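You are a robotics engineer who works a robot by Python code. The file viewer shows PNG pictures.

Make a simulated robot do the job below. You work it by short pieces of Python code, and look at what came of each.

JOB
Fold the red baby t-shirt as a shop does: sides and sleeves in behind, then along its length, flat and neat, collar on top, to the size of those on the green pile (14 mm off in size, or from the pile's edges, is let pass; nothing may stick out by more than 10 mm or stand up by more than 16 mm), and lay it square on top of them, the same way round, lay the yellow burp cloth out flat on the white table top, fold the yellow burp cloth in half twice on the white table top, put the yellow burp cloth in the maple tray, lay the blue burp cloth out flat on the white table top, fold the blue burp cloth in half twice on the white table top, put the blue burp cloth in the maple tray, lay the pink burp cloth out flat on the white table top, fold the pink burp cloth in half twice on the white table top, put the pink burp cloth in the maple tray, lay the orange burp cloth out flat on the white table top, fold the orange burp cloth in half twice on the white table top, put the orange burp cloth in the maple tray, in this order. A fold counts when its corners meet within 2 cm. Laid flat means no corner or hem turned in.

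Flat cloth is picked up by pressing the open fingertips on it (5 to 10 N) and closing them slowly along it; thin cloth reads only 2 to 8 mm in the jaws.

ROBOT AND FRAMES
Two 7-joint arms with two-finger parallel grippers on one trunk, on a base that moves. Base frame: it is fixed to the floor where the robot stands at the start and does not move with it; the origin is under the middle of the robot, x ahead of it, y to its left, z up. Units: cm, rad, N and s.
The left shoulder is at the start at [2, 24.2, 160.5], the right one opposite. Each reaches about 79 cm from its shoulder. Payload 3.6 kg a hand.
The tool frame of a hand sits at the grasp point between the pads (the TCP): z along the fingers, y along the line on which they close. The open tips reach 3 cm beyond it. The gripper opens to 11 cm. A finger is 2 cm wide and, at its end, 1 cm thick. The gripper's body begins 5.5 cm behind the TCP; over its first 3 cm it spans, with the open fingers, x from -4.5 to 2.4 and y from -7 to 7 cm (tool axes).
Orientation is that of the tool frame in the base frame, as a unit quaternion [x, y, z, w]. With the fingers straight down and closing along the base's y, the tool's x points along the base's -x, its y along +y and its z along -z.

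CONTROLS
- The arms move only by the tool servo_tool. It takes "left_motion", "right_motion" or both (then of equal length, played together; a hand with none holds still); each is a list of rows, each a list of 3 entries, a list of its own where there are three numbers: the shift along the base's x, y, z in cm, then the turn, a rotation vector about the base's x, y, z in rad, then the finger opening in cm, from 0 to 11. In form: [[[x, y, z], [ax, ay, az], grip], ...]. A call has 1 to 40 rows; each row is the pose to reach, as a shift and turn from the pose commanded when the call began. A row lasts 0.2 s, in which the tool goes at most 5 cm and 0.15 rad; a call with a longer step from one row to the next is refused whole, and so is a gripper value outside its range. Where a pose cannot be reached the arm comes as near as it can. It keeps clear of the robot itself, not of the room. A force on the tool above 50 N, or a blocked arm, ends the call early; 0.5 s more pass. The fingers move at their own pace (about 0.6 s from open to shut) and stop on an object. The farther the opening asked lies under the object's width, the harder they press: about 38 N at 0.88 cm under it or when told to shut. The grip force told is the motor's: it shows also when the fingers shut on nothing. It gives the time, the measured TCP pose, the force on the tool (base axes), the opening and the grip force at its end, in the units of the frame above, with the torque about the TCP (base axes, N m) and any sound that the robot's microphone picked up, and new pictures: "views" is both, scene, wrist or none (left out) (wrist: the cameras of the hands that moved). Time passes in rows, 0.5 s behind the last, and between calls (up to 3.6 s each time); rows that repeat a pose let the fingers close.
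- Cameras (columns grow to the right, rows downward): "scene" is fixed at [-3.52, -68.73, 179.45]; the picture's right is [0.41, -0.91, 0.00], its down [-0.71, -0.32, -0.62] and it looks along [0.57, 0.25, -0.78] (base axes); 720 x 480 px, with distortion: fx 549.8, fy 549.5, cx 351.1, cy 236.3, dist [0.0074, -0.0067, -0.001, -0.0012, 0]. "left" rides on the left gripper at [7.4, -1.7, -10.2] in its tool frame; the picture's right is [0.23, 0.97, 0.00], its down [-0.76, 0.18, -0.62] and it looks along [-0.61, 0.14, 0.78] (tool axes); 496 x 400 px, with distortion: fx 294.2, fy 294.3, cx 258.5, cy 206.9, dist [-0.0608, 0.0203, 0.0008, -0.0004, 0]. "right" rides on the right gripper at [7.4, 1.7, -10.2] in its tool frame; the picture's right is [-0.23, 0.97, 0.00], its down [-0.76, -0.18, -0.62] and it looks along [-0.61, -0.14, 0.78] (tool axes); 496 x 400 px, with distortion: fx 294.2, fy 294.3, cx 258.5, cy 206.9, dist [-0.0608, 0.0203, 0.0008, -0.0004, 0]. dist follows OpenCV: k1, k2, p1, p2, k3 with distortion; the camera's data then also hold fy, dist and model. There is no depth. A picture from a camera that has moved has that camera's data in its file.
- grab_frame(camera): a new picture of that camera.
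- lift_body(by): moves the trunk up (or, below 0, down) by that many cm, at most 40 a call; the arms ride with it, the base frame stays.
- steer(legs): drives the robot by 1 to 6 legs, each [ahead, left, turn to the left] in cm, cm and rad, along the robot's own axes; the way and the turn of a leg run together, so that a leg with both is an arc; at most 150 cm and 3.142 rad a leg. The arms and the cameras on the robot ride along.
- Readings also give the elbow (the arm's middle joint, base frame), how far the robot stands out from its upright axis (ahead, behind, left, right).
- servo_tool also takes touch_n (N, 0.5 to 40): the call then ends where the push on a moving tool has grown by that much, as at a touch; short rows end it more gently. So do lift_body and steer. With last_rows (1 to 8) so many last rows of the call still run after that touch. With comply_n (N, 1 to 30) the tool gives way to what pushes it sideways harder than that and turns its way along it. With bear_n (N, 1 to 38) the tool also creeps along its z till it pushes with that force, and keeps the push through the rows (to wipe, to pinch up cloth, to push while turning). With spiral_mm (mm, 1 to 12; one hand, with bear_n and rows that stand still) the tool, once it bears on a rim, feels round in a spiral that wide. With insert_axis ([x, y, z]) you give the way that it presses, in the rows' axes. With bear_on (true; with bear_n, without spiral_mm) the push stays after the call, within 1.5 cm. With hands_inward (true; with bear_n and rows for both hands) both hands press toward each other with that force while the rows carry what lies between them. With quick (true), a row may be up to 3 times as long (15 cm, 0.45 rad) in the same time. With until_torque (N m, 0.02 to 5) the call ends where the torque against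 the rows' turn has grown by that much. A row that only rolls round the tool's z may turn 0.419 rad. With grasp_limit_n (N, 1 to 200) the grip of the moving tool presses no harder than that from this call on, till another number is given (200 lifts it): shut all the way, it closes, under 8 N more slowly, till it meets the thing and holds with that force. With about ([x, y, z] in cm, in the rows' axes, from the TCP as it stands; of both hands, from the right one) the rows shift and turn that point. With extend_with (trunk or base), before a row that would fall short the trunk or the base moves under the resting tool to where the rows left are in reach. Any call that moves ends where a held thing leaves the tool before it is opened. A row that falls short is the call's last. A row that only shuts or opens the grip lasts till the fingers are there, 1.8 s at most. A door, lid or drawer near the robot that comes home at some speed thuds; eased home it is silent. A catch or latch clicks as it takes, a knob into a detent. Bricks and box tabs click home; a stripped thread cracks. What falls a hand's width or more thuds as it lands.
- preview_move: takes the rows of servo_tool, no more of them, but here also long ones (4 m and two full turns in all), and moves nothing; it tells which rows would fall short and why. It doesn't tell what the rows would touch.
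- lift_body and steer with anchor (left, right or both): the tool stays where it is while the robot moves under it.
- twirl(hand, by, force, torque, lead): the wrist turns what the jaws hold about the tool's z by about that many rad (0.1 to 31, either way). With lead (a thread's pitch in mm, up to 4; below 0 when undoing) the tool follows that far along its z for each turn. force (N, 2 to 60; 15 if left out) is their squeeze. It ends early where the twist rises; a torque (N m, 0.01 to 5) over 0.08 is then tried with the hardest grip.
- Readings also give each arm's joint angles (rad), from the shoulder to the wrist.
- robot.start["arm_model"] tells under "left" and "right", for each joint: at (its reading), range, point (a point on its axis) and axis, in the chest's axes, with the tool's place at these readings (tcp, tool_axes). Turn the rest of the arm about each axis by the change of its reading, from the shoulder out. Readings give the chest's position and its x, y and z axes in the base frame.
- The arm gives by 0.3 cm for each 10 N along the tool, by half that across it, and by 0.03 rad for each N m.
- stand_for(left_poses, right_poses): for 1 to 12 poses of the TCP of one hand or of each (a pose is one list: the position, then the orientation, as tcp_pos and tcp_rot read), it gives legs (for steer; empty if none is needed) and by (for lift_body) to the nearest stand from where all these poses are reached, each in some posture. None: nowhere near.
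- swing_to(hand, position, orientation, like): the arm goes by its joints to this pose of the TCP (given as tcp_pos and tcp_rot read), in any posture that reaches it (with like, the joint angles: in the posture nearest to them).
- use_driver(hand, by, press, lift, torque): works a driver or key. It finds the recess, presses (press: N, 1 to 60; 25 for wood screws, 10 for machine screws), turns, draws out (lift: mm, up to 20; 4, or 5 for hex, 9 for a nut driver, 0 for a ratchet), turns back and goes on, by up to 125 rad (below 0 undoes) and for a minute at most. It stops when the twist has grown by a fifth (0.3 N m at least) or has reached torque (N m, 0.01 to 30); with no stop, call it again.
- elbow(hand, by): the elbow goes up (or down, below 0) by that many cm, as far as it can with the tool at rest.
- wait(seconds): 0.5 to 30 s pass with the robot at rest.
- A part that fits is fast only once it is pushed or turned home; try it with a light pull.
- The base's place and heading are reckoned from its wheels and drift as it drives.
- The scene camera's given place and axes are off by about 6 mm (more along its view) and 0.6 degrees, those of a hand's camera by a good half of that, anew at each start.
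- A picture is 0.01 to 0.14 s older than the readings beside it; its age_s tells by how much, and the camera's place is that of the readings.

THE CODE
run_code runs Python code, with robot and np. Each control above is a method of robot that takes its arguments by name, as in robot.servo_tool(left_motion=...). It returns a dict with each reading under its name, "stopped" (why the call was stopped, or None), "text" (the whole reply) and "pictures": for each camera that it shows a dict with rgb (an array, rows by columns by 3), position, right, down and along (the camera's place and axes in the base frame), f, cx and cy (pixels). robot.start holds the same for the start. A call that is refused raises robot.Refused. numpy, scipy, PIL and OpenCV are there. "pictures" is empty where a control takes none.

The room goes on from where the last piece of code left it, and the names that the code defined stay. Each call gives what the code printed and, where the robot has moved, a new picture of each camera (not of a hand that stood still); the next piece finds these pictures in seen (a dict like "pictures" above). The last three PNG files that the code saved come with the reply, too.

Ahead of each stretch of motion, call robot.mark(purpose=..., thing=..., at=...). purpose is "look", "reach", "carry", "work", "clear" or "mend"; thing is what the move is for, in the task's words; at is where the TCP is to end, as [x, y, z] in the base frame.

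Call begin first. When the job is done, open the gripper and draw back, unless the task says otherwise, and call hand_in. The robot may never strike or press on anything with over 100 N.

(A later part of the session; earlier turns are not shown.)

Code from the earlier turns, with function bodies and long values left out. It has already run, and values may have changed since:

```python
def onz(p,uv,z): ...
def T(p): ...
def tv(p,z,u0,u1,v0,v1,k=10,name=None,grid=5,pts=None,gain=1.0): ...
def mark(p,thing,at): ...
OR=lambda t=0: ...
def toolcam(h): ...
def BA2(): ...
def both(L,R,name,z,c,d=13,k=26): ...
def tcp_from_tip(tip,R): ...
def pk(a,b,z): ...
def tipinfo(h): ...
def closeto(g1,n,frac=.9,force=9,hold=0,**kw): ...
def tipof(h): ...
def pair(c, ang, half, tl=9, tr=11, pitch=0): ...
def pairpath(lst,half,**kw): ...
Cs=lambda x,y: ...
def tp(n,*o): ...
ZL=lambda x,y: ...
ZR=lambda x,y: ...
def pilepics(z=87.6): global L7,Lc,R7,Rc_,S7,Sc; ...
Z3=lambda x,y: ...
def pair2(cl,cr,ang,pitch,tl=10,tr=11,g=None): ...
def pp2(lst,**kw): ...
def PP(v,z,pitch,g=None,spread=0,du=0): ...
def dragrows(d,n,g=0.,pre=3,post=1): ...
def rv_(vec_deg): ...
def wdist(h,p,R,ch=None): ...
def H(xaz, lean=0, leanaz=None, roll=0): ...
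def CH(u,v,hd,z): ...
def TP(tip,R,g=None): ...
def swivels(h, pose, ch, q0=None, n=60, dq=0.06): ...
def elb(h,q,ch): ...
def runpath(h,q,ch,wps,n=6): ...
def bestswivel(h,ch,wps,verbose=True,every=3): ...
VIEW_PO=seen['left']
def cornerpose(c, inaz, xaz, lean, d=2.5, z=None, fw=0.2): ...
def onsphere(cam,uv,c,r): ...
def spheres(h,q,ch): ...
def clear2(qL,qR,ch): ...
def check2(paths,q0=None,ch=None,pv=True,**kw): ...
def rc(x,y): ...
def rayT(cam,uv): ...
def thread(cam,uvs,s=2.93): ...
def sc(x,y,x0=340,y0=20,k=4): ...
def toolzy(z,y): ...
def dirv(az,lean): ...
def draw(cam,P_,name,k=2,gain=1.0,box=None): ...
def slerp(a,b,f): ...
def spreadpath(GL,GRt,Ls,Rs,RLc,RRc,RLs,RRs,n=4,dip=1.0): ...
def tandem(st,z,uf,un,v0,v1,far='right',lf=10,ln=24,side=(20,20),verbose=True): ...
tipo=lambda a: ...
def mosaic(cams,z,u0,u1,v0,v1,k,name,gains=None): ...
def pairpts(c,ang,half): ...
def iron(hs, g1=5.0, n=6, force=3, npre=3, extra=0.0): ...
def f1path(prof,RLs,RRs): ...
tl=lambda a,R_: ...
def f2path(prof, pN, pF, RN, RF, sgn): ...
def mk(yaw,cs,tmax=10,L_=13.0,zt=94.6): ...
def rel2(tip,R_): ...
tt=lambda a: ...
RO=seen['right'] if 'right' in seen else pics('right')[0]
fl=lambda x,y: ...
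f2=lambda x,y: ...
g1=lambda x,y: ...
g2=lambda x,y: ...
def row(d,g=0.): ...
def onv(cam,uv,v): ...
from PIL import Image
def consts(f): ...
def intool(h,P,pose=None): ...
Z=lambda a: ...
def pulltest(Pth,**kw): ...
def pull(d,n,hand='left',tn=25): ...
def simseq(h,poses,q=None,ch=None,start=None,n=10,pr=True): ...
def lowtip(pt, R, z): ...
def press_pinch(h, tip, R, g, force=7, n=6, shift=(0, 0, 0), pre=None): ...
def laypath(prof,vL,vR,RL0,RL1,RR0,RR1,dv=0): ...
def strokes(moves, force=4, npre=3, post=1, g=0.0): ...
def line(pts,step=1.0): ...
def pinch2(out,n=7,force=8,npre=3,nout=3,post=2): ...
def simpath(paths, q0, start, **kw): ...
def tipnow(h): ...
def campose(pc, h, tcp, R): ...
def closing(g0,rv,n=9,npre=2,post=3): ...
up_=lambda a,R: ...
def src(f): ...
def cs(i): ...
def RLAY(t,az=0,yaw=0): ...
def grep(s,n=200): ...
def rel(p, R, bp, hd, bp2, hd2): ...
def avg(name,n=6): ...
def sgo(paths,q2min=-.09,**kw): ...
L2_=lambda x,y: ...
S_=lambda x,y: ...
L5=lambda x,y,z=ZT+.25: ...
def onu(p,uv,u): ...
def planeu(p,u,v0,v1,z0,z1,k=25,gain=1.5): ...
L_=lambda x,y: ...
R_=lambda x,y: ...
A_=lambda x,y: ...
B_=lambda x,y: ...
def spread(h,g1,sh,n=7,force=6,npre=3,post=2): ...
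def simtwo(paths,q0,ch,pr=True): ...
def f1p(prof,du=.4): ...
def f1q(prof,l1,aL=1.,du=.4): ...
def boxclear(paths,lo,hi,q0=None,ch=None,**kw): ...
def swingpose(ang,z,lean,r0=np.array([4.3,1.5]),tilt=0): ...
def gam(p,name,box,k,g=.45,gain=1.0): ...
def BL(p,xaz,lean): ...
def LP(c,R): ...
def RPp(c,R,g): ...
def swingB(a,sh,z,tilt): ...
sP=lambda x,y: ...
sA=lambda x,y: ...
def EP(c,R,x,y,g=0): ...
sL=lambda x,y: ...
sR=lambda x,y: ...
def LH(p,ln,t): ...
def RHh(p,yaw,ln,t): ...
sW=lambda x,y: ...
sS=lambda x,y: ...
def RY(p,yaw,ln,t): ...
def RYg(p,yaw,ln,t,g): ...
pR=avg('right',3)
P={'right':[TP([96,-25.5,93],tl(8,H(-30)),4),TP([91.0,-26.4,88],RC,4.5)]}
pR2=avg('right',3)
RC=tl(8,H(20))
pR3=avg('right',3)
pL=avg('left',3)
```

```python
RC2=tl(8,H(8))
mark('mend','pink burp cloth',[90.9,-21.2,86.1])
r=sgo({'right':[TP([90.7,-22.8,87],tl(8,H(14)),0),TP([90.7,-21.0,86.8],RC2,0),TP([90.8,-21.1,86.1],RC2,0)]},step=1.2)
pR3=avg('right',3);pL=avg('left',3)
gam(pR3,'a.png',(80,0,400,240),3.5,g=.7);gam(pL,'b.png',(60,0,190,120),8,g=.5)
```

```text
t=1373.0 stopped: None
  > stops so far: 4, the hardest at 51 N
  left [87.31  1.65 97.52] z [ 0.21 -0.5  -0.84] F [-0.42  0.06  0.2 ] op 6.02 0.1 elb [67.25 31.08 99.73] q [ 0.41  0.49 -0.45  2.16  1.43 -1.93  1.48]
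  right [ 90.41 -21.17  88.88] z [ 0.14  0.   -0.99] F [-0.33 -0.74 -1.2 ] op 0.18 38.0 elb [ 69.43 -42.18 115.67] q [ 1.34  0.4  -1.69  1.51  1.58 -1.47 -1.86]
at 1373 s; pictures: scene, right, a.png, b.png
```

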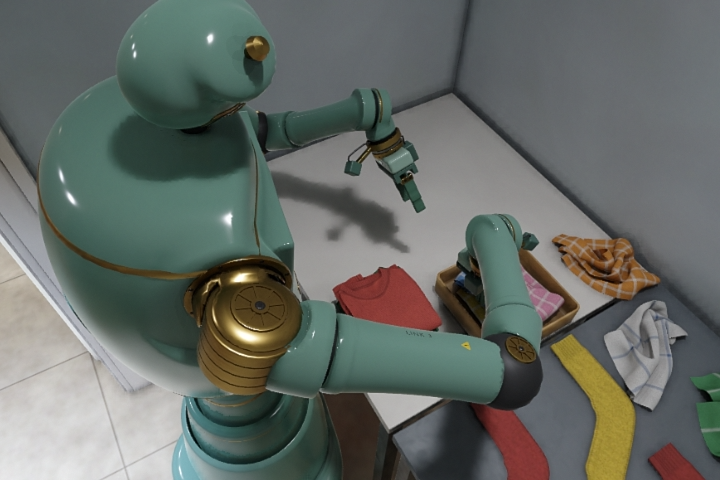

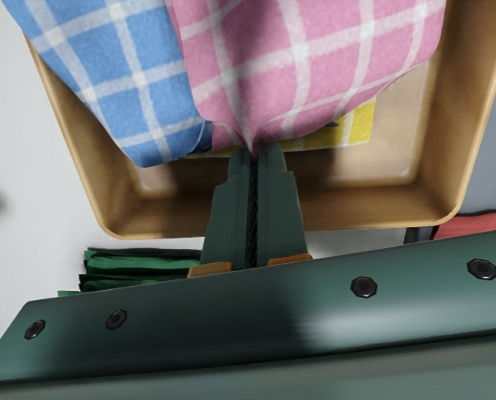

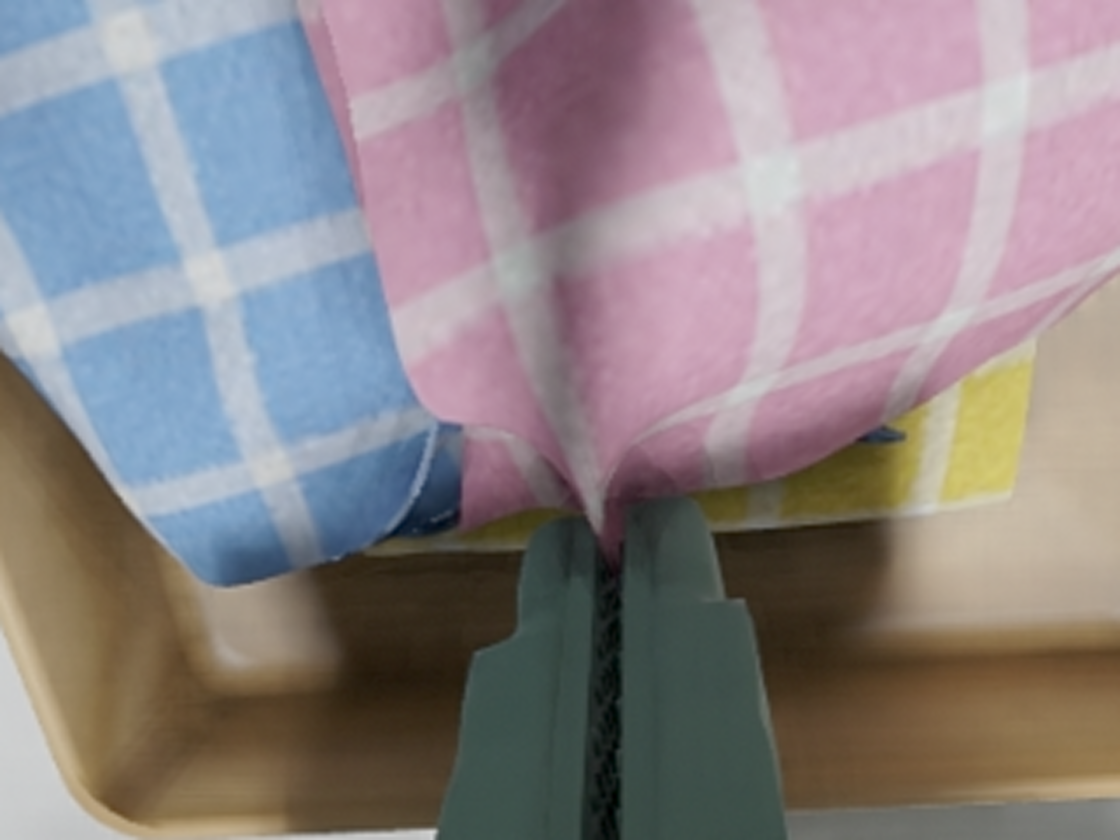

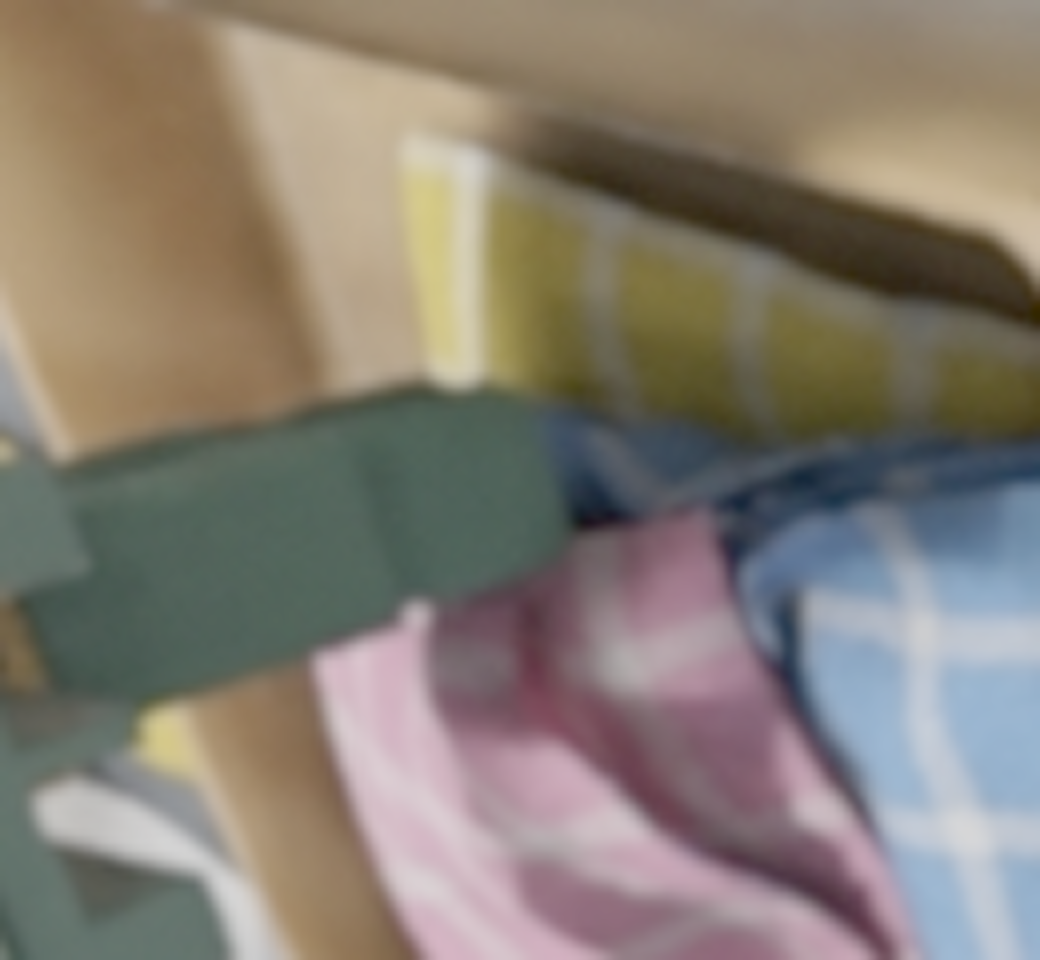

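```python
mark('clear','pink burp cloth',[89.5,-21,92])
r=sgo({'right':[TP([90.8,-20.8,86.1],RC2,1.2),TP([90.6,-20.2,86.3],RC2,3.4),TP([89.6,-20.2,87.6],RC2,4),TP([89.3,-20.5,91],RC2,4)]},step=1.2)
pR3=avg('right',3);pL=avg('left',3)
gam(pR3,'a.png',(80,0,400,240),3.5,g=.7);gam(pL,'b.png',(60,0,190,120),8,g=.5)
```

```text
t=1375.3 stopped: None
  > stops so far: 4, the hardest at 51 N
  left [87.3   1.66 97.52] z [ 0.21 -0.5  -0.84] F [ 0.2 -0.1  0.1] op 6.02 0.1 elb [67.25 31.08 99.73] q [ 0.41  0.49 -0.45  2.16  1.43 -1.93  1.48]
  right [ 88.9  -20.44  94.05] z [ 0.14  0.   -0.99] F [-1.04  0.23  1.  ] op 3.94 0.1 elb [ 69.42 -43.67 118.69] q [ 1.44  0.44 -1.68  1.66  1.68 -1.57 -1.74]
at 1375 s; pictures: scene, right, a.png, b.png
```

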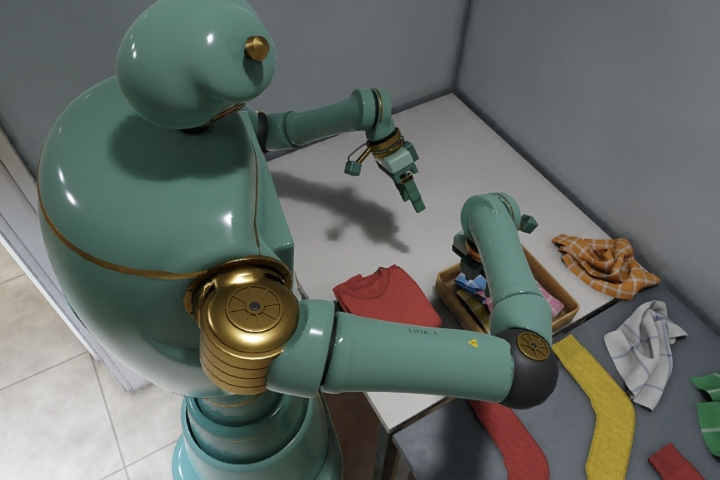

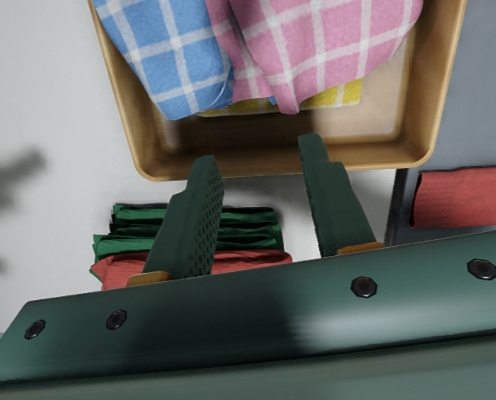

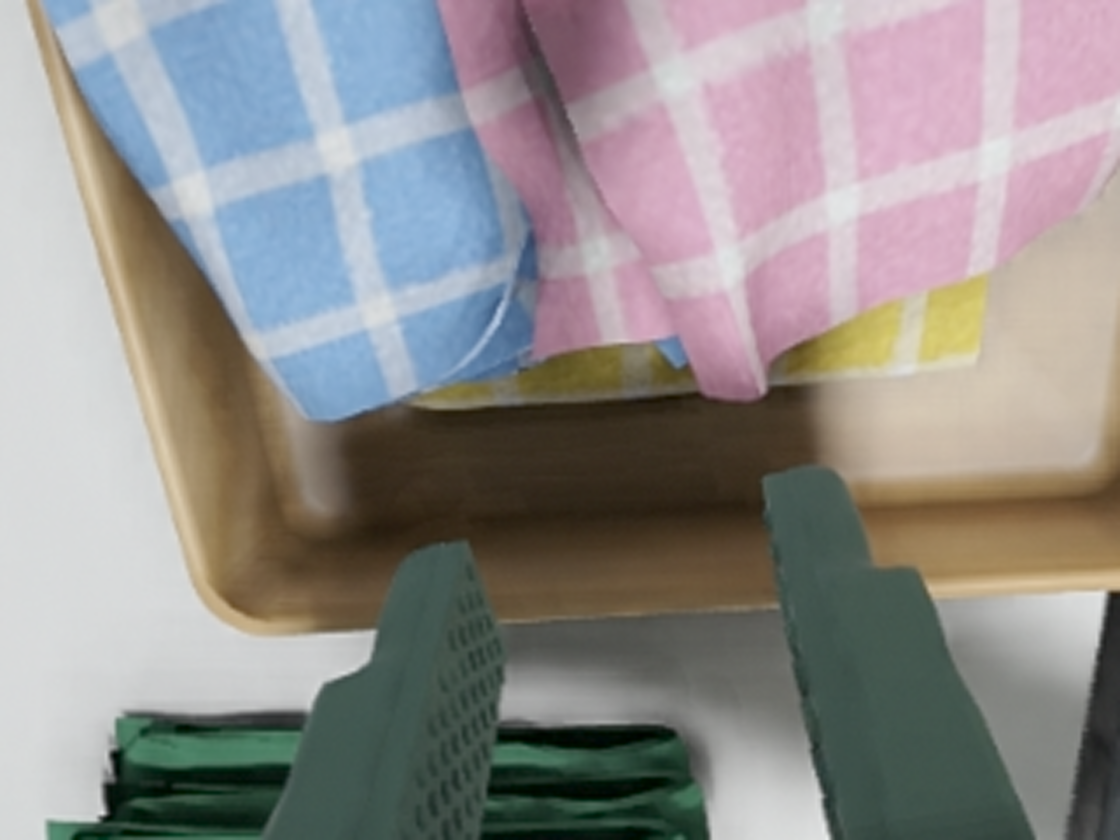

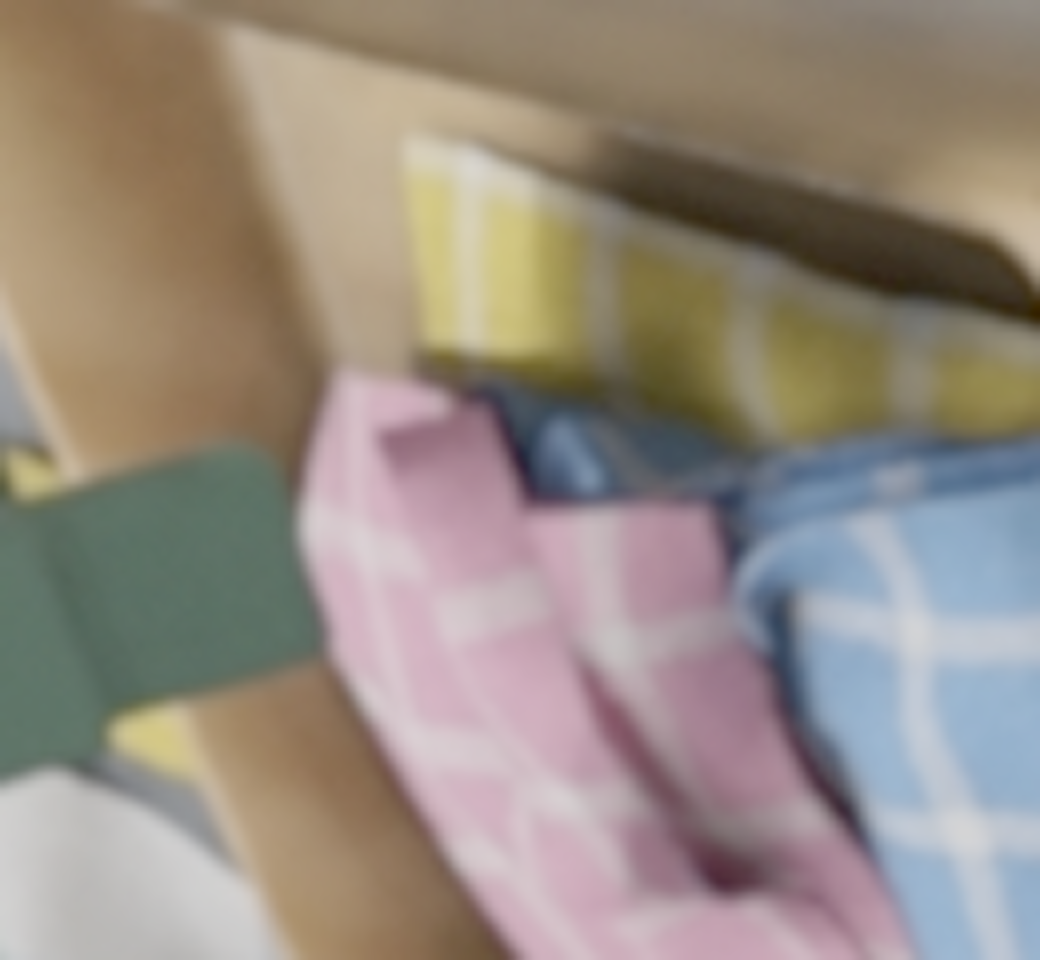

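```python
tp('top corner',(pR3,(80+700/3.5,394/3.5)),(pL,(60+475/8,398/8)))
tp('top stripe end',(pR3,(80+765/3.5,397/3.5)),(pL,(60+340/8,374/8)))
tp('2nd corner',(pR3,(80+533/3.5,358/3.5)),(pL,(60+714/8,505/8)))
tp('blue tip',(pR3,(80+678/3.5,366/3.5)),(pL,(60+560/8,425/8)))
tv(pR3,85.3,84,100,-33,-15,45,'a.png',grid=2,gain=1.2)
```

```text
top corner [ 90.42 -21.96  85.59] [0.03, 0.03]
top stripe end [ 90.28 -23.19  86.41] [0.17, 0.17]
2nd corner [ 91.26 -18.83  84.89] [0.1, 0.1]
blue tip [ 90.88 -21.55  84.81] [0.12, 0.12]
at 1375 s; pictures: a.png
```

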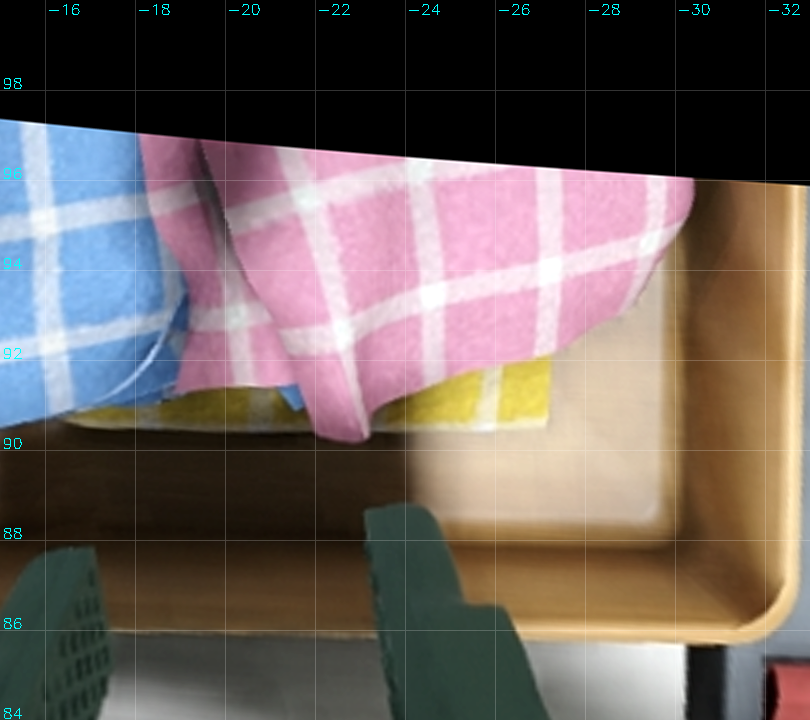

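```python
mark('mend','pink burp cloth',[90.5,-22.8,85.25])
r=sgo({'right':[TP([90.0,-22.6,88],RC2,3.6),TP([90.4,-22.8,85.25],RC2,3.4),TP([90.4,-22.9,85.25],RC2,1.6),TP([90.4,-22.9,85.25],RC2,0),TP([90.4,-22.9,85.25],RC2,0)]},step=1.5,hold=2)
r=sgo({'right':[TP([90.5,-22.2,87],RC2,0),TP([90.9,-20.3,87.6],tl(8,H(2)),0),TP([91.3,-18.8,87],tl(8,H(-4)),0)]},step=1.2)
pR3=avg('right',3);pL=avg('left',3)
gam(pR3,'a.png',(80,0,400,240),3.5,g=.7);gam(pL,'b.png',(60,0,190,120),8,g=.5)
```

```text
t=1383.1 stopped: None
  > stops so far: 4, the hardest at 51 N
  left [87.31  1.65 97.52] z [ 0.21 -0.5  -0.84] F [1.32 0.23 0.4 ] op 6.02 0.1 elb [67.25 31.08 99.73] q [ 0.41  0.49 -0.45  2.16  1.43 -1.93  1.48]
  right [ 89.97 -23.03  88.11] z [ 0.13 -0.   -0.99] F [ 0.18 -0.24  0.7 ] op 0.19 38.2 elb [ 68.66 -43.34 115.24] q [ 1.32  0.44 -1.67  1.51  1.57 -1.46 -1.91]
t=1385.0 stopped: None
  > stops so far: 4, the hardest at 51 N
  left [87.3   1.65 97.53] z [ 0.21 -0.5  -0.84] F [-0.14 -0.48 -0.1 ] op 6.02 0.0 elb [67.25 31.08 99.73] q [ 0.41  0.49 -0.45  2.16  1.43 -1.93  1.48]
  right [ 90.87 -18.95  90.2 ] z [ 0.14  0.   -0.99] F [-0.07  0.94 -0.7 ] op 0.19 37.6 elb [ 70.59 -40.59 115.9 ] q [ 1.35  0.34 -1.67  1.48  1.61 -1.51 -1.62]
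at 1385 s; pictures: scene, right, a.png, b.png
```

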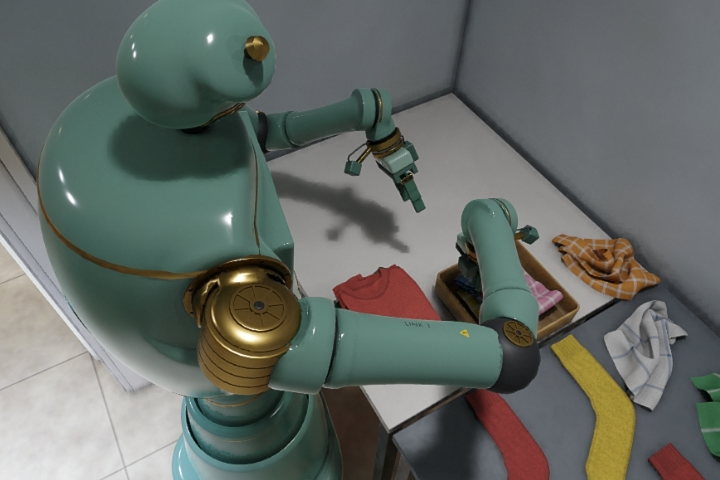

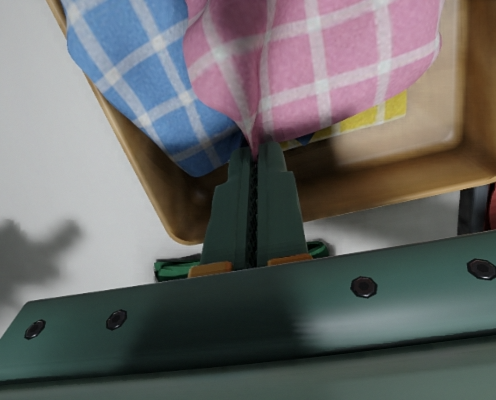

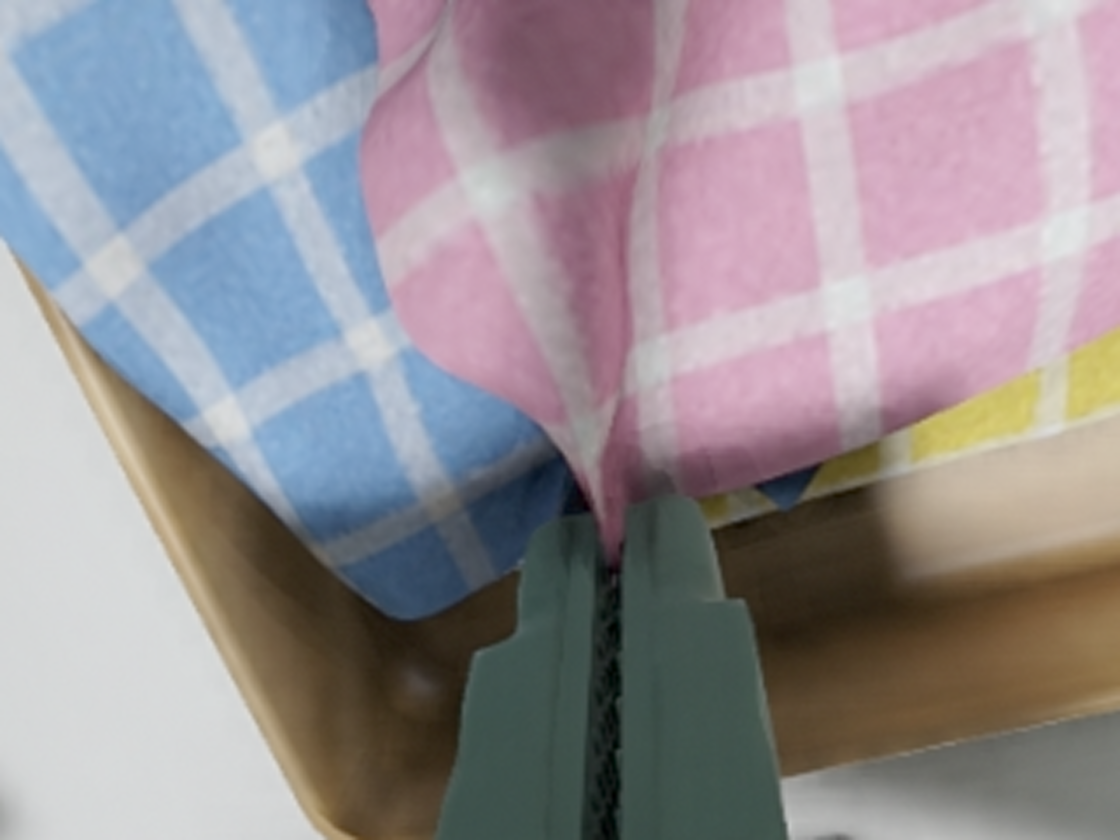

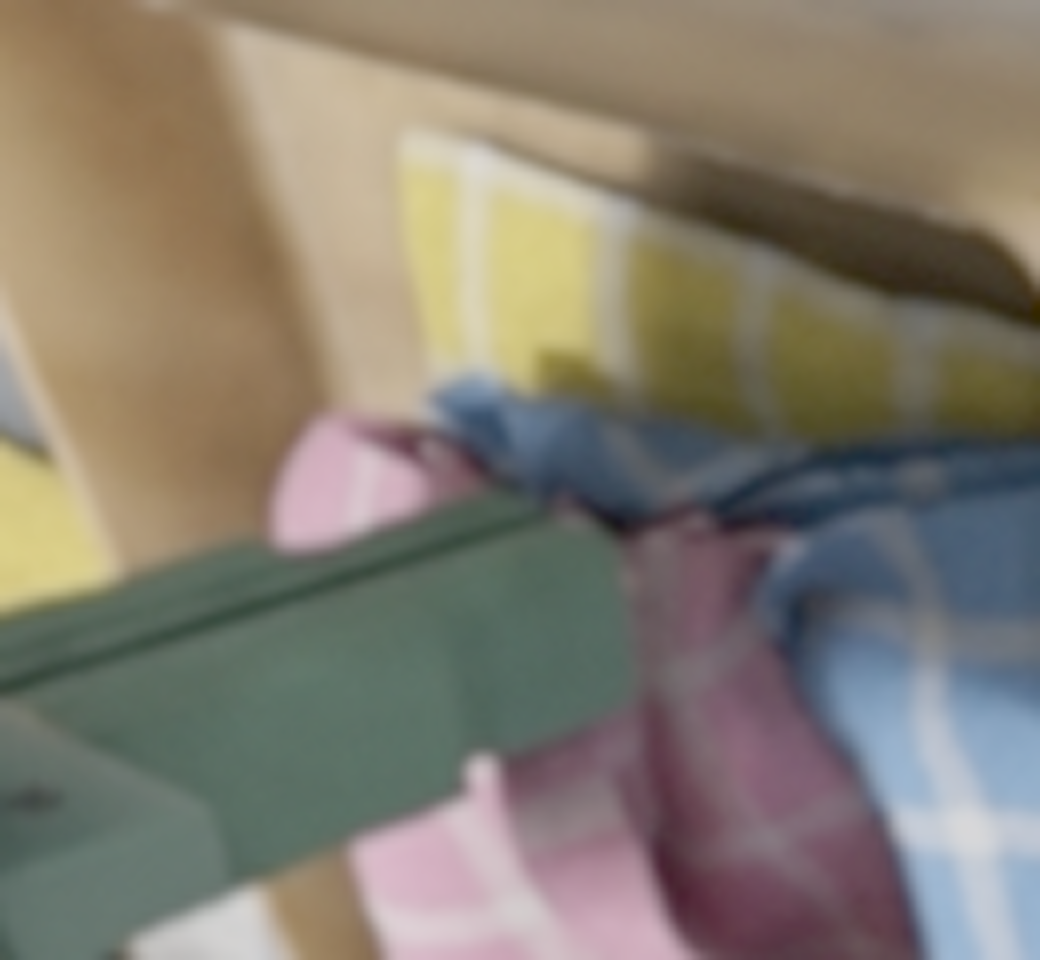

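```python
RC3=tl(8,H(-2))
mark('clear','pink burp cloth',[89.5,-20,92])
r=sgo({'right':[TP([91.3,-19.3,86.2],RC3,0),TP([91.3,-19.3,86.1],RC3,1.2),TP([91.0,-18.9,86.4],RC3,3.2),TP([89.8,-18.9,88],RC3,4),TP([89.3,-19.5,91.5],RC3,4)]},step=1.2)
pR3=avg('right',3);pL=avg('left',3)
gam(pR3,'a.png',(80,0,400,240),3.5,g=.7);gam(pL,'b.png',(60,0,190,120),8,g=.5)
```

```text
t=1387.6 stopped: None
  > stops so far: 4, the hardest at 51 N
  left [87.3   1.66 97.52] z [ 0.21 -0.5  -0.84] F [-0.38 -0.16  0.2 ] op 6.02 0.1 elb [67.25 31.08 99.73] q [ 0.41  0.49 -0.45  2.16  1.43 -1.93  1.48]
  right [ 88.9  -19.37  94.41] z [ 0.13 -0.   -0.99] F [-0.06  0.58  0.8 ] op 4.08 0.0 elb [ 70.15 -42.47 118.64] q [ 1.44  0.41 -1.67  1.65  1.7  -1.6  -1.54]
at 1388 s; pictures: scene, right, a.png, b.png
```

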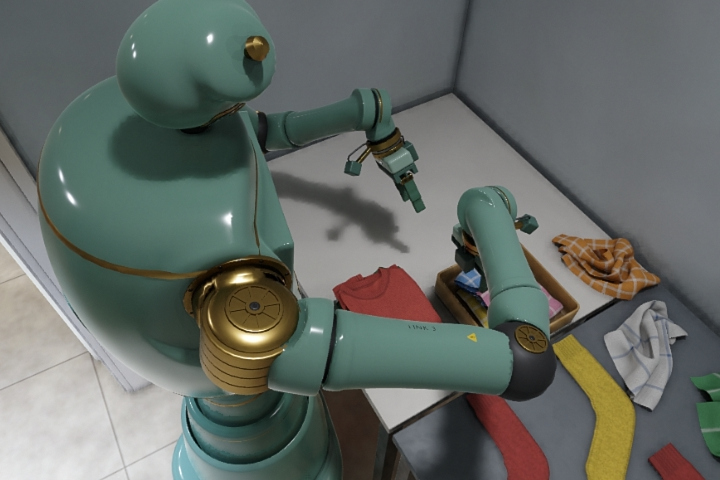

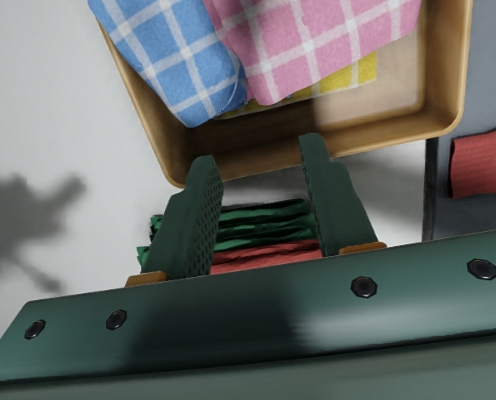

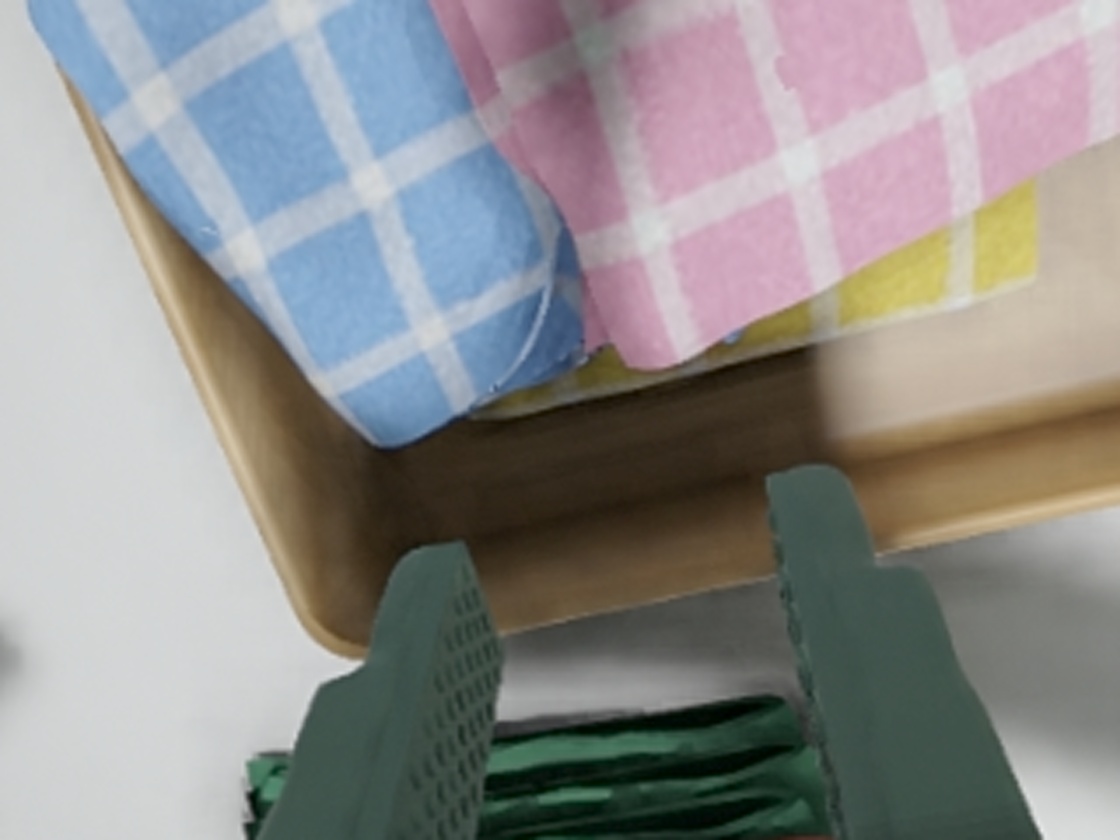

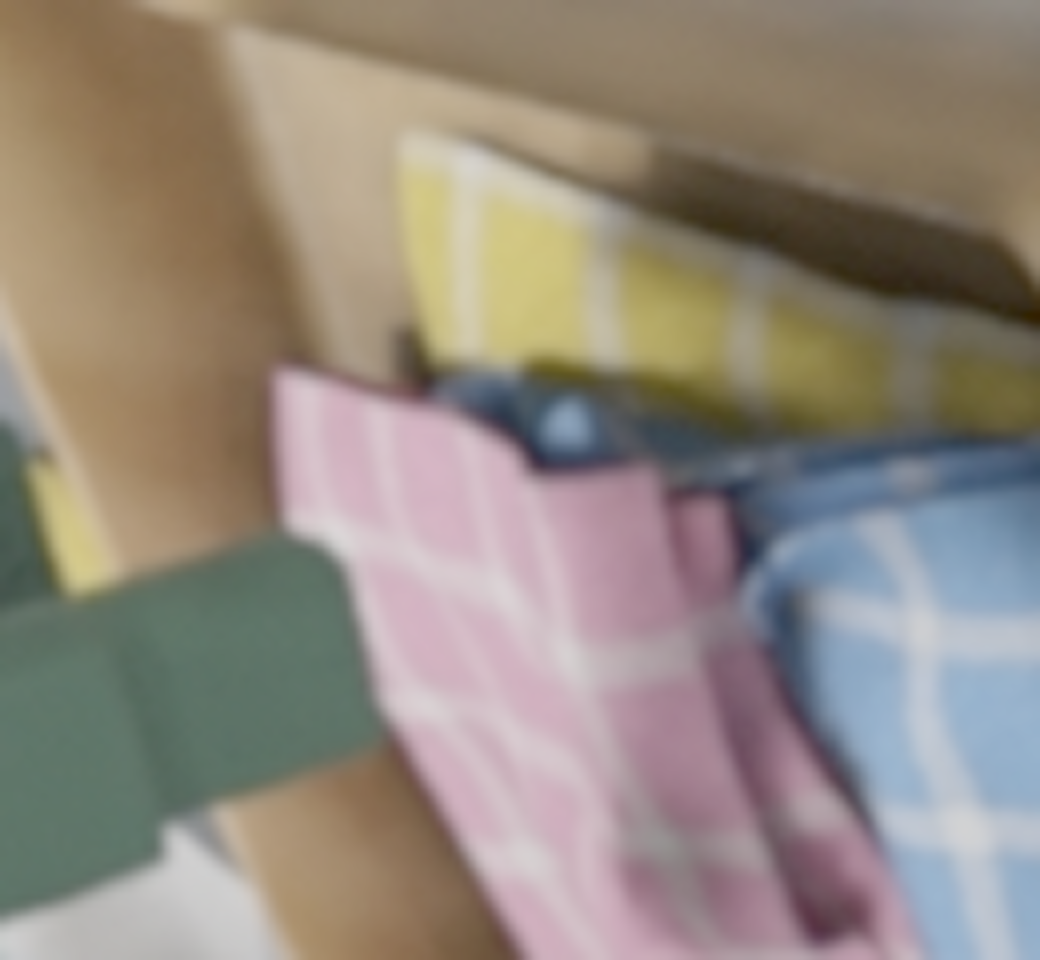

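```python
pS=avg('scene',6)
gam(pS,'a.png',(540,215,680,320),8,g=.7)
gam(pR,'b.png',(0,0,180,210),5,g=.8)
print(type(VIEW_PO), RO if not hasattr(RO,'as_matrix') else RO.as_matrix().round(2))
try:
    print([ (k,type(v)) for k,v in (VIEW_PO.items() if isinstance(VIEW_PO,dict) else enumerate(VIEW_PO))])
except Exception as e: print(e)
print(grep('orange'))
```

```text
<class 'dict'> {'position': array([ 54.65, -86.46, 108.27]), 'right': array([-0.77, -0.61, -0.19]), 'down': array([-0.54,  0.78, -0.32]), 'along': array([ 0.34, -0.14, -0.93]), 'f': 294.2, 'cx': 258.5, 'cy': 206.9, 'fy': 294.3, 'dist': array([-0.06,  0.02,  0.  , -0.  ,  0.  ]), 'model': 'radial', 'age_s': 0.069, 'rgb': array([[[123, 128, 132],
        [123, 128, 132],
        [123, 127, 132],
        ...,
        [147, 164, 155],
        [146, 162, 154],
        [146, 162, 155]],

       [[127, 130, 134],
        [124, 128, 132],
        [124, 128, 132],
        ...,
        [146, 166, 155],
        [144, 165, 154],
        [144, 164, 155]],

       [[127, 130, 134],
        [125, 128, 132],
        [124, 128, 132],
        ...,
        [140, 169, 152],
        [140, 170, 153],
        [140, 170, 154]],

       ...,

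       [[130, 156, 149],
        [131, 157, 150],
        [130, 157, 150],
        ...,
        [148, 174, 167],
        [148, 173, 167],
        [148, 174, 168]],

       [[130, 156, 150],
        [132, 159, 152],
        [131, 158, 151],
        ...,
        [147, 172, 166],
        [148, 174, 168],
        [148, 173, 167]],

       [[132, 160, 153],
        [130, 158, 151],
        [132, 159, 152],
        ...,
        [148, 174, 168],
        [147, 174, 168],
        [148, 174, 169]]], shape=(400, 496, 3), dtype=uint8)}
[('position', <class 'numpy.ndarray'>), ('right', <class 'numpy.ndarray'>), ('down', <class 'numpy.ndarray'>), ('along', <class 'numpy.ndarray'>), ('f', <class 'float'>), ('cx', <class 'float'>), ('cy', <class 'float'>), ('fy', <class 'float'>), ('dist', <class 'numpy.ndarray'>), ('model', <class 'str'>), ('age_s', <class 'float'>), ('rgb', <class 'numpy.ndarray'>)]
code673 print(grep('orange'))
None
at 1388 s; pictures: a.png, b.png
```

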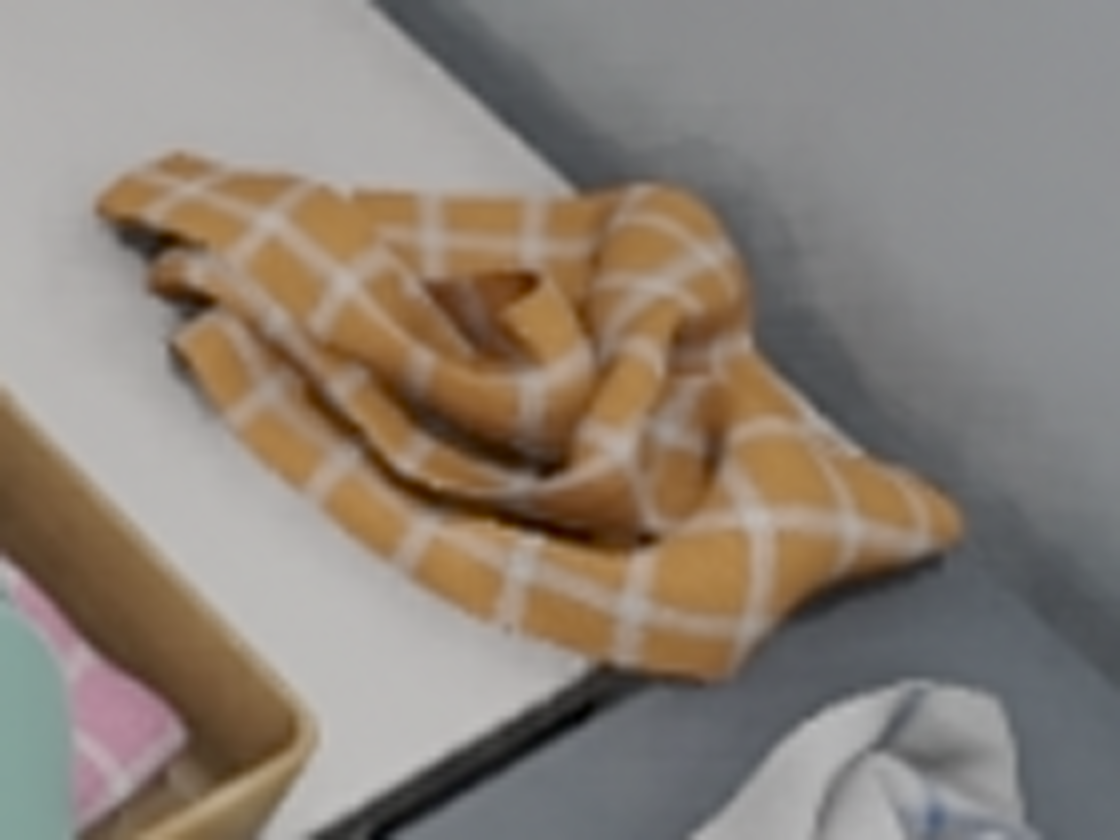

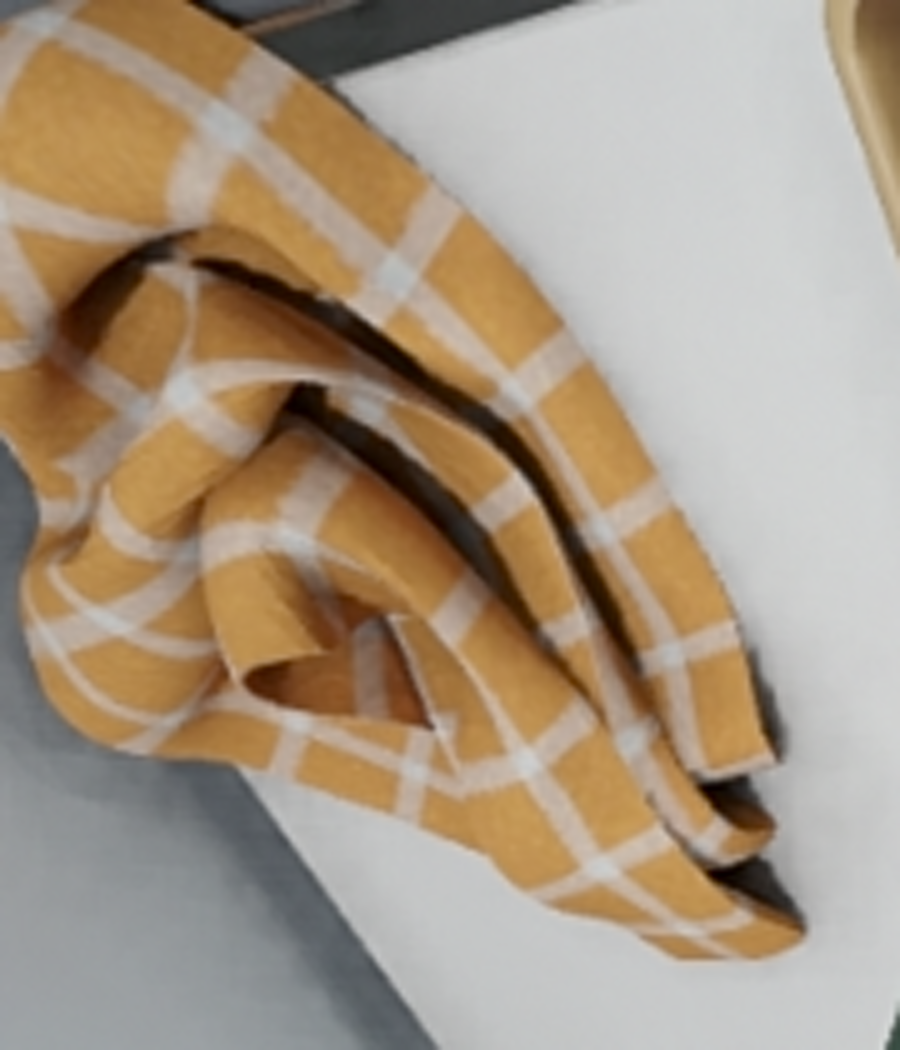

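```python
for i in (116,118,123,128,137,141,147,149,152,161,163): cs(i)
s_=lambda x,y:(540+x/8,215+y/8);r_=lambda x,y:(x/5,y/5)
tp('hem end near-left',(pS,s_(175,345)),(pR,r_(778,762)))
tp('hem st2',(pS,s_(232,418)),(pR,r_(740,633)))
tp('hem st3',(pS,s_(312,497)),(pR,r_(662,490)))
tp('hem st4',(pS,s_(403,563)),(pR,r_(573,342)))
tp('hem st5',(pS,s_(507,628)),(pR,r_(448,198)))
tp('hem st6',(pS,s_(627,668)),(pR,r_(275,55)))
tp('mid corner',(pS,s_(503,315)),(pR,r_(328,652)))
tp('left tip',(pS,s_(97,207)),(pR,r_(805,935)))
print(T(onz(pS,s_(725,680),80.3)) if True else 0, T(onz(pS,s_(962,527),80.3)))
Image.fromarray(VIEW_PO['rgb']).resize((992,800)).save('a.png')
```

```text
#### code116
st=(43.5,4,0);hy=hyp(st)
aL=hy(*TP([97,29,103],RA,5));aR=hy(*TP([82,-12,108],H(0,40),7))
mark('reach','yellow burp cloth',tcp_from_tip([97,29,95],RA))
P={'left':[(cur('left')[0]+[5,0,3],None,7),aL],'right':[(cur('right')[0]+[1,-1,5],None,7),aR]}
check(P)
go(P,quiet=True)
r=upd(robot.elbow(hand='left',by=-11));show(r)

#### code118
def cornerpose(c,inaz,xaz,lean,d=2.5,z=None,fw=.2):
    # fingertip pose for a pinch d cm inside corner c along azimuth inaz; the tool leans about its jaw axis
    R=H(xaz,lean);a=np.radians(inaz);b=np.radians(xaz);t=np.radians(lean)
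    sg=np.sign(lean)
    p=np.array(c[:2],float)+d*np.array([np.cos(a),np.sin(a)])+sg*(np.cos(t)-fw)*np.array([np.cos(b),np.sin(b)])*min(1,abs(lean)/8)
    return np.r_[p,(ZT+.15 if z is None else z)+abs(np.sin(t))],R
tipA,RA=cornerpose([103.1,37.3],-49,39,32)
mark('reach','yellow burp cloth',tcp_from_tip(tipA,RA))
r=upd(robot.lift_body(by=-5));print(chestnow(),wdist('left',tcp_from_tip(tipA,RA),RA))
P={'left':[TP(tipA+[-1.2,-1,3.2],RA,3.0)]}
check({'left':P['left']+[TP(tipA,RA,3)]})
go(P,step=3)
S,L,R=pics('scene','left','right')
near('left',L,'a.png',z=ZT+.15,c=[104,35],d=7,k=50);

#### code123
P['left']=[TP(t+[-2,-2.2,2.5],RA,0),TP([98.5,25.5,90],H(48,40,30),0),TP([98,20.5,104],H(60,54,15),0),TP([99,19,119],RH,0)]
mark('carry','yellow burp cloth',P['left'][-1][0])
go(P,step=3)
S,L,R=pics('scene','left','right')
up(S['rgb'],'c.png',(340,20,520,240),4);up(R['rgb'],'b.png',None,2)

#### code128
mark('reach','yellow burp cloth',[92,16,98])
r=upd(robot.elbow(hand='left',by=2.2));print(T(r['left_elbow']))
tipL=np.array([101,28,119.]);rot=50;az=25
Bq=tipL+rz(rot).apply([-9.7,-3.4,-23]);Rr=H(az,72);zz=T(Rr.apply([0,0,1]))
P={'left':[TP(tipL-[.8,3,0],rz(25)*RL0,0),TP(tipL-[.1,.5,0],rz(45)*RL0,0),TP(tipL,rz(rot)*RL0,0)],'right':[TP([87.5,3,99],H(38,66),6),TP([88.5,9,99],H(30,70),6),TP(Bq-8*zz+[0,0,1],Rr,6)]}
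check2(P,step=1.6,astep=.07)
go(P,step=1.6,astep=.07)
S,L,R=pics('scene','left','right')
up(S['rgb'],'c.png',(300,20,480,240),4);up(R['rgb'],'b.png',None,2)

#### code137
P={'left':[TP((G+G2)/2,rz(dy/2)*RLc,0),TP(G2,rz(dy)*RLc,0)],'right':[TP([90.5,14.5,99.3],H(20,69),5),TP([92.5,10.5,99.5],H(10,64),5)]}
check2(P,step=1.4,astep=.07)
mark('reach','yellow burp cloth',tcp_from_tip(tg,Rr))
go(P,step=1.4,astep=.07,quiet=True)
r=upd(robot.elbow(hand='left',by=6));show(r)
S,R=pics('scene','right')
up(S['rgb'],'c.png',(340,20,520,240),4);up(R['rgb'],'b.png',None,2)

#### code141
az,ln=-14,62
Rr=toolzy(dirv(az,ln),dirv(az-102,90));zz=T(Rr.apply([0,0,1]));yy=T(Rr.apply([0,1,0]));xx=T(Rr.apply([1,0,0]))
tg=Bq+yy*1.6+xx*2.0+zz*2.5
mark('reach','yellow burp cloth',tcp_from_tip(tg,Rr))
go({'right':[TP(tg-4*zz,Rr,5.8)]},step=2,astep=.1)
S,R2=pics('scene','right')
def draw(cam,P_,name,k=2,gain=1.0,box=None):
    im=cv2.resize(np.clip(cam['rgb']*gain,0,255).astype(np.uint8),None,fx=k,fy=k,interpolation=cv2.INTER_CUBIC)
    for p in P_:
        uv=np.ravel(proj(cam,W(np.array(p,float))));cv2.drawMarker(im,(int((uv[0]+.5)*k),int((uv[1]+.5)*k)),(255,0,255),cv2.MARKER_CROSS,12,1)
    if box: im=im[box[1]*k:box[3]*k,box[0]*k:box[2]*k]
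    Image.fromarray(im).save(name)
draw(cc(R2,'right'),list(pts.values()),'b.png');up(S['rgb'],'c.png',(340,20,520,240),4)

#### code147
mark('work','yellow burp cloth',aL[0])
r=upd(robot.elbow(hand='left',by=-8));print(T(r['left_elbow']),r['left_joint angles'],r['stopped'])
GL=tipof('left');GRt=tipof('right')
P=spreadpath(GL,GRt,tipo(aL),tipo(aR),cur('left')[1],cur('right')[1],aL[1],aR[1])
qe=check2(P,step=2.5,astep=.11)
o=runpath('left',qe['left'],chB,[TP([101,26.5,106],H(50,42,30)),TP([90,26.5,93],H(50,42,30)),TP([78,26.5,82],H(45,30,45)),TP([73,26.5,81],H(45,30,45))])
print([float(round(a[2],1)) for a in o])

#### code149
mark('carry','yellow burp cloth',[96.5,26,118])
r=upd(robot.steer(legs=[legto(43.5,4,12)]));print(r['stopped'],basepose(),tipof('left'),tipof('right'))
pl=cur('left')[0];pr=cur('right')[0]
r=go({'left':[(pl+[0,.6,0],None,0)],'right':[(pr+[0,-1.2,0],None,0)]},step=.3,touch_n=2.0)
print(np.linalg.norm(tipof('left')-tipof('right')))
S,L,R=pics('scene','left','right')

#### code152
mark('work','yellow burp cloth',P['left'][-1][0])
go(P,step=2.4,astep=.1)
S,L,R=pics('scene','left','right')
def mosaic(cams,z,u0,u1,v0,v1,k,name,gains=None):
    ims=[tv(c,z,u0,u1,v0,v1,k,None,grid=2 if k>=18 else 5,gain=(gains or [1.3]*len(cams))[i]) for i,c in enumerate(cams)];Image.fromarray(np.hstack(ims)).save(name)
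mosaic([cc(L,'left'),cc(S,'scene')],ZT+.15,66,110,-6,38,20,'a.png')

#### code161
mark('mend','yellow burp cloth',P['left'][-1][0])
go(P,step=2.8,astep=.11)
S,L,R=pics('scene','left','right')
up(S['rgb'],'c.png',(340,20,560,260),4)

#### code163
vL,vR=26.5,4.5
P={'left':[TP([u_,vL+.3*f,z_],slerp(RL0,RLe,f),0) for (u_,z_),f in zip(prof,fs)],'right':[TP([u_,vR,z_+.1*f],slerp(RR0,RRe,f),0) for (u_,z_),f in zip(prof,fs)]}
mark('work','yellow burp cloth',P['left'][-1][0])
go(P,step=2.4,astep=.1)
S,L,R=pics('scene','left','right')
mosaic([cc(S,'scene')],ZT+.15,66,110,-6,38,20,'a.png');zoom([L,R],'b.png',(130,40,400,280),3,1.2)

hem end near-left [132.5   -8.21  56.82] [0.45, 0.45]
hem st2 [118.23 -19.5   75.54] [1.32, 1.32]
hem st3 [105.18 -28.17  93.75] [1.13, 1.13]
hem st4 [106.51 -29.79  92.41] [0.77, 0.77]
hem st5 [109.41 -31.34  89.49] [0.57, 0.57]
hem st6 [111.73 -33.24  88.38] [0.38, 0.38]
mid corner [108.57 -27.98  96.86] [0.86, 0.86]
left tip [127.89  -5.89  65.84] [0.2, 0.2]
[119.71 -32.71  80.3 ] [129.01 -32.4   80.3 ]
at 1388 s; pictures: a.png
```

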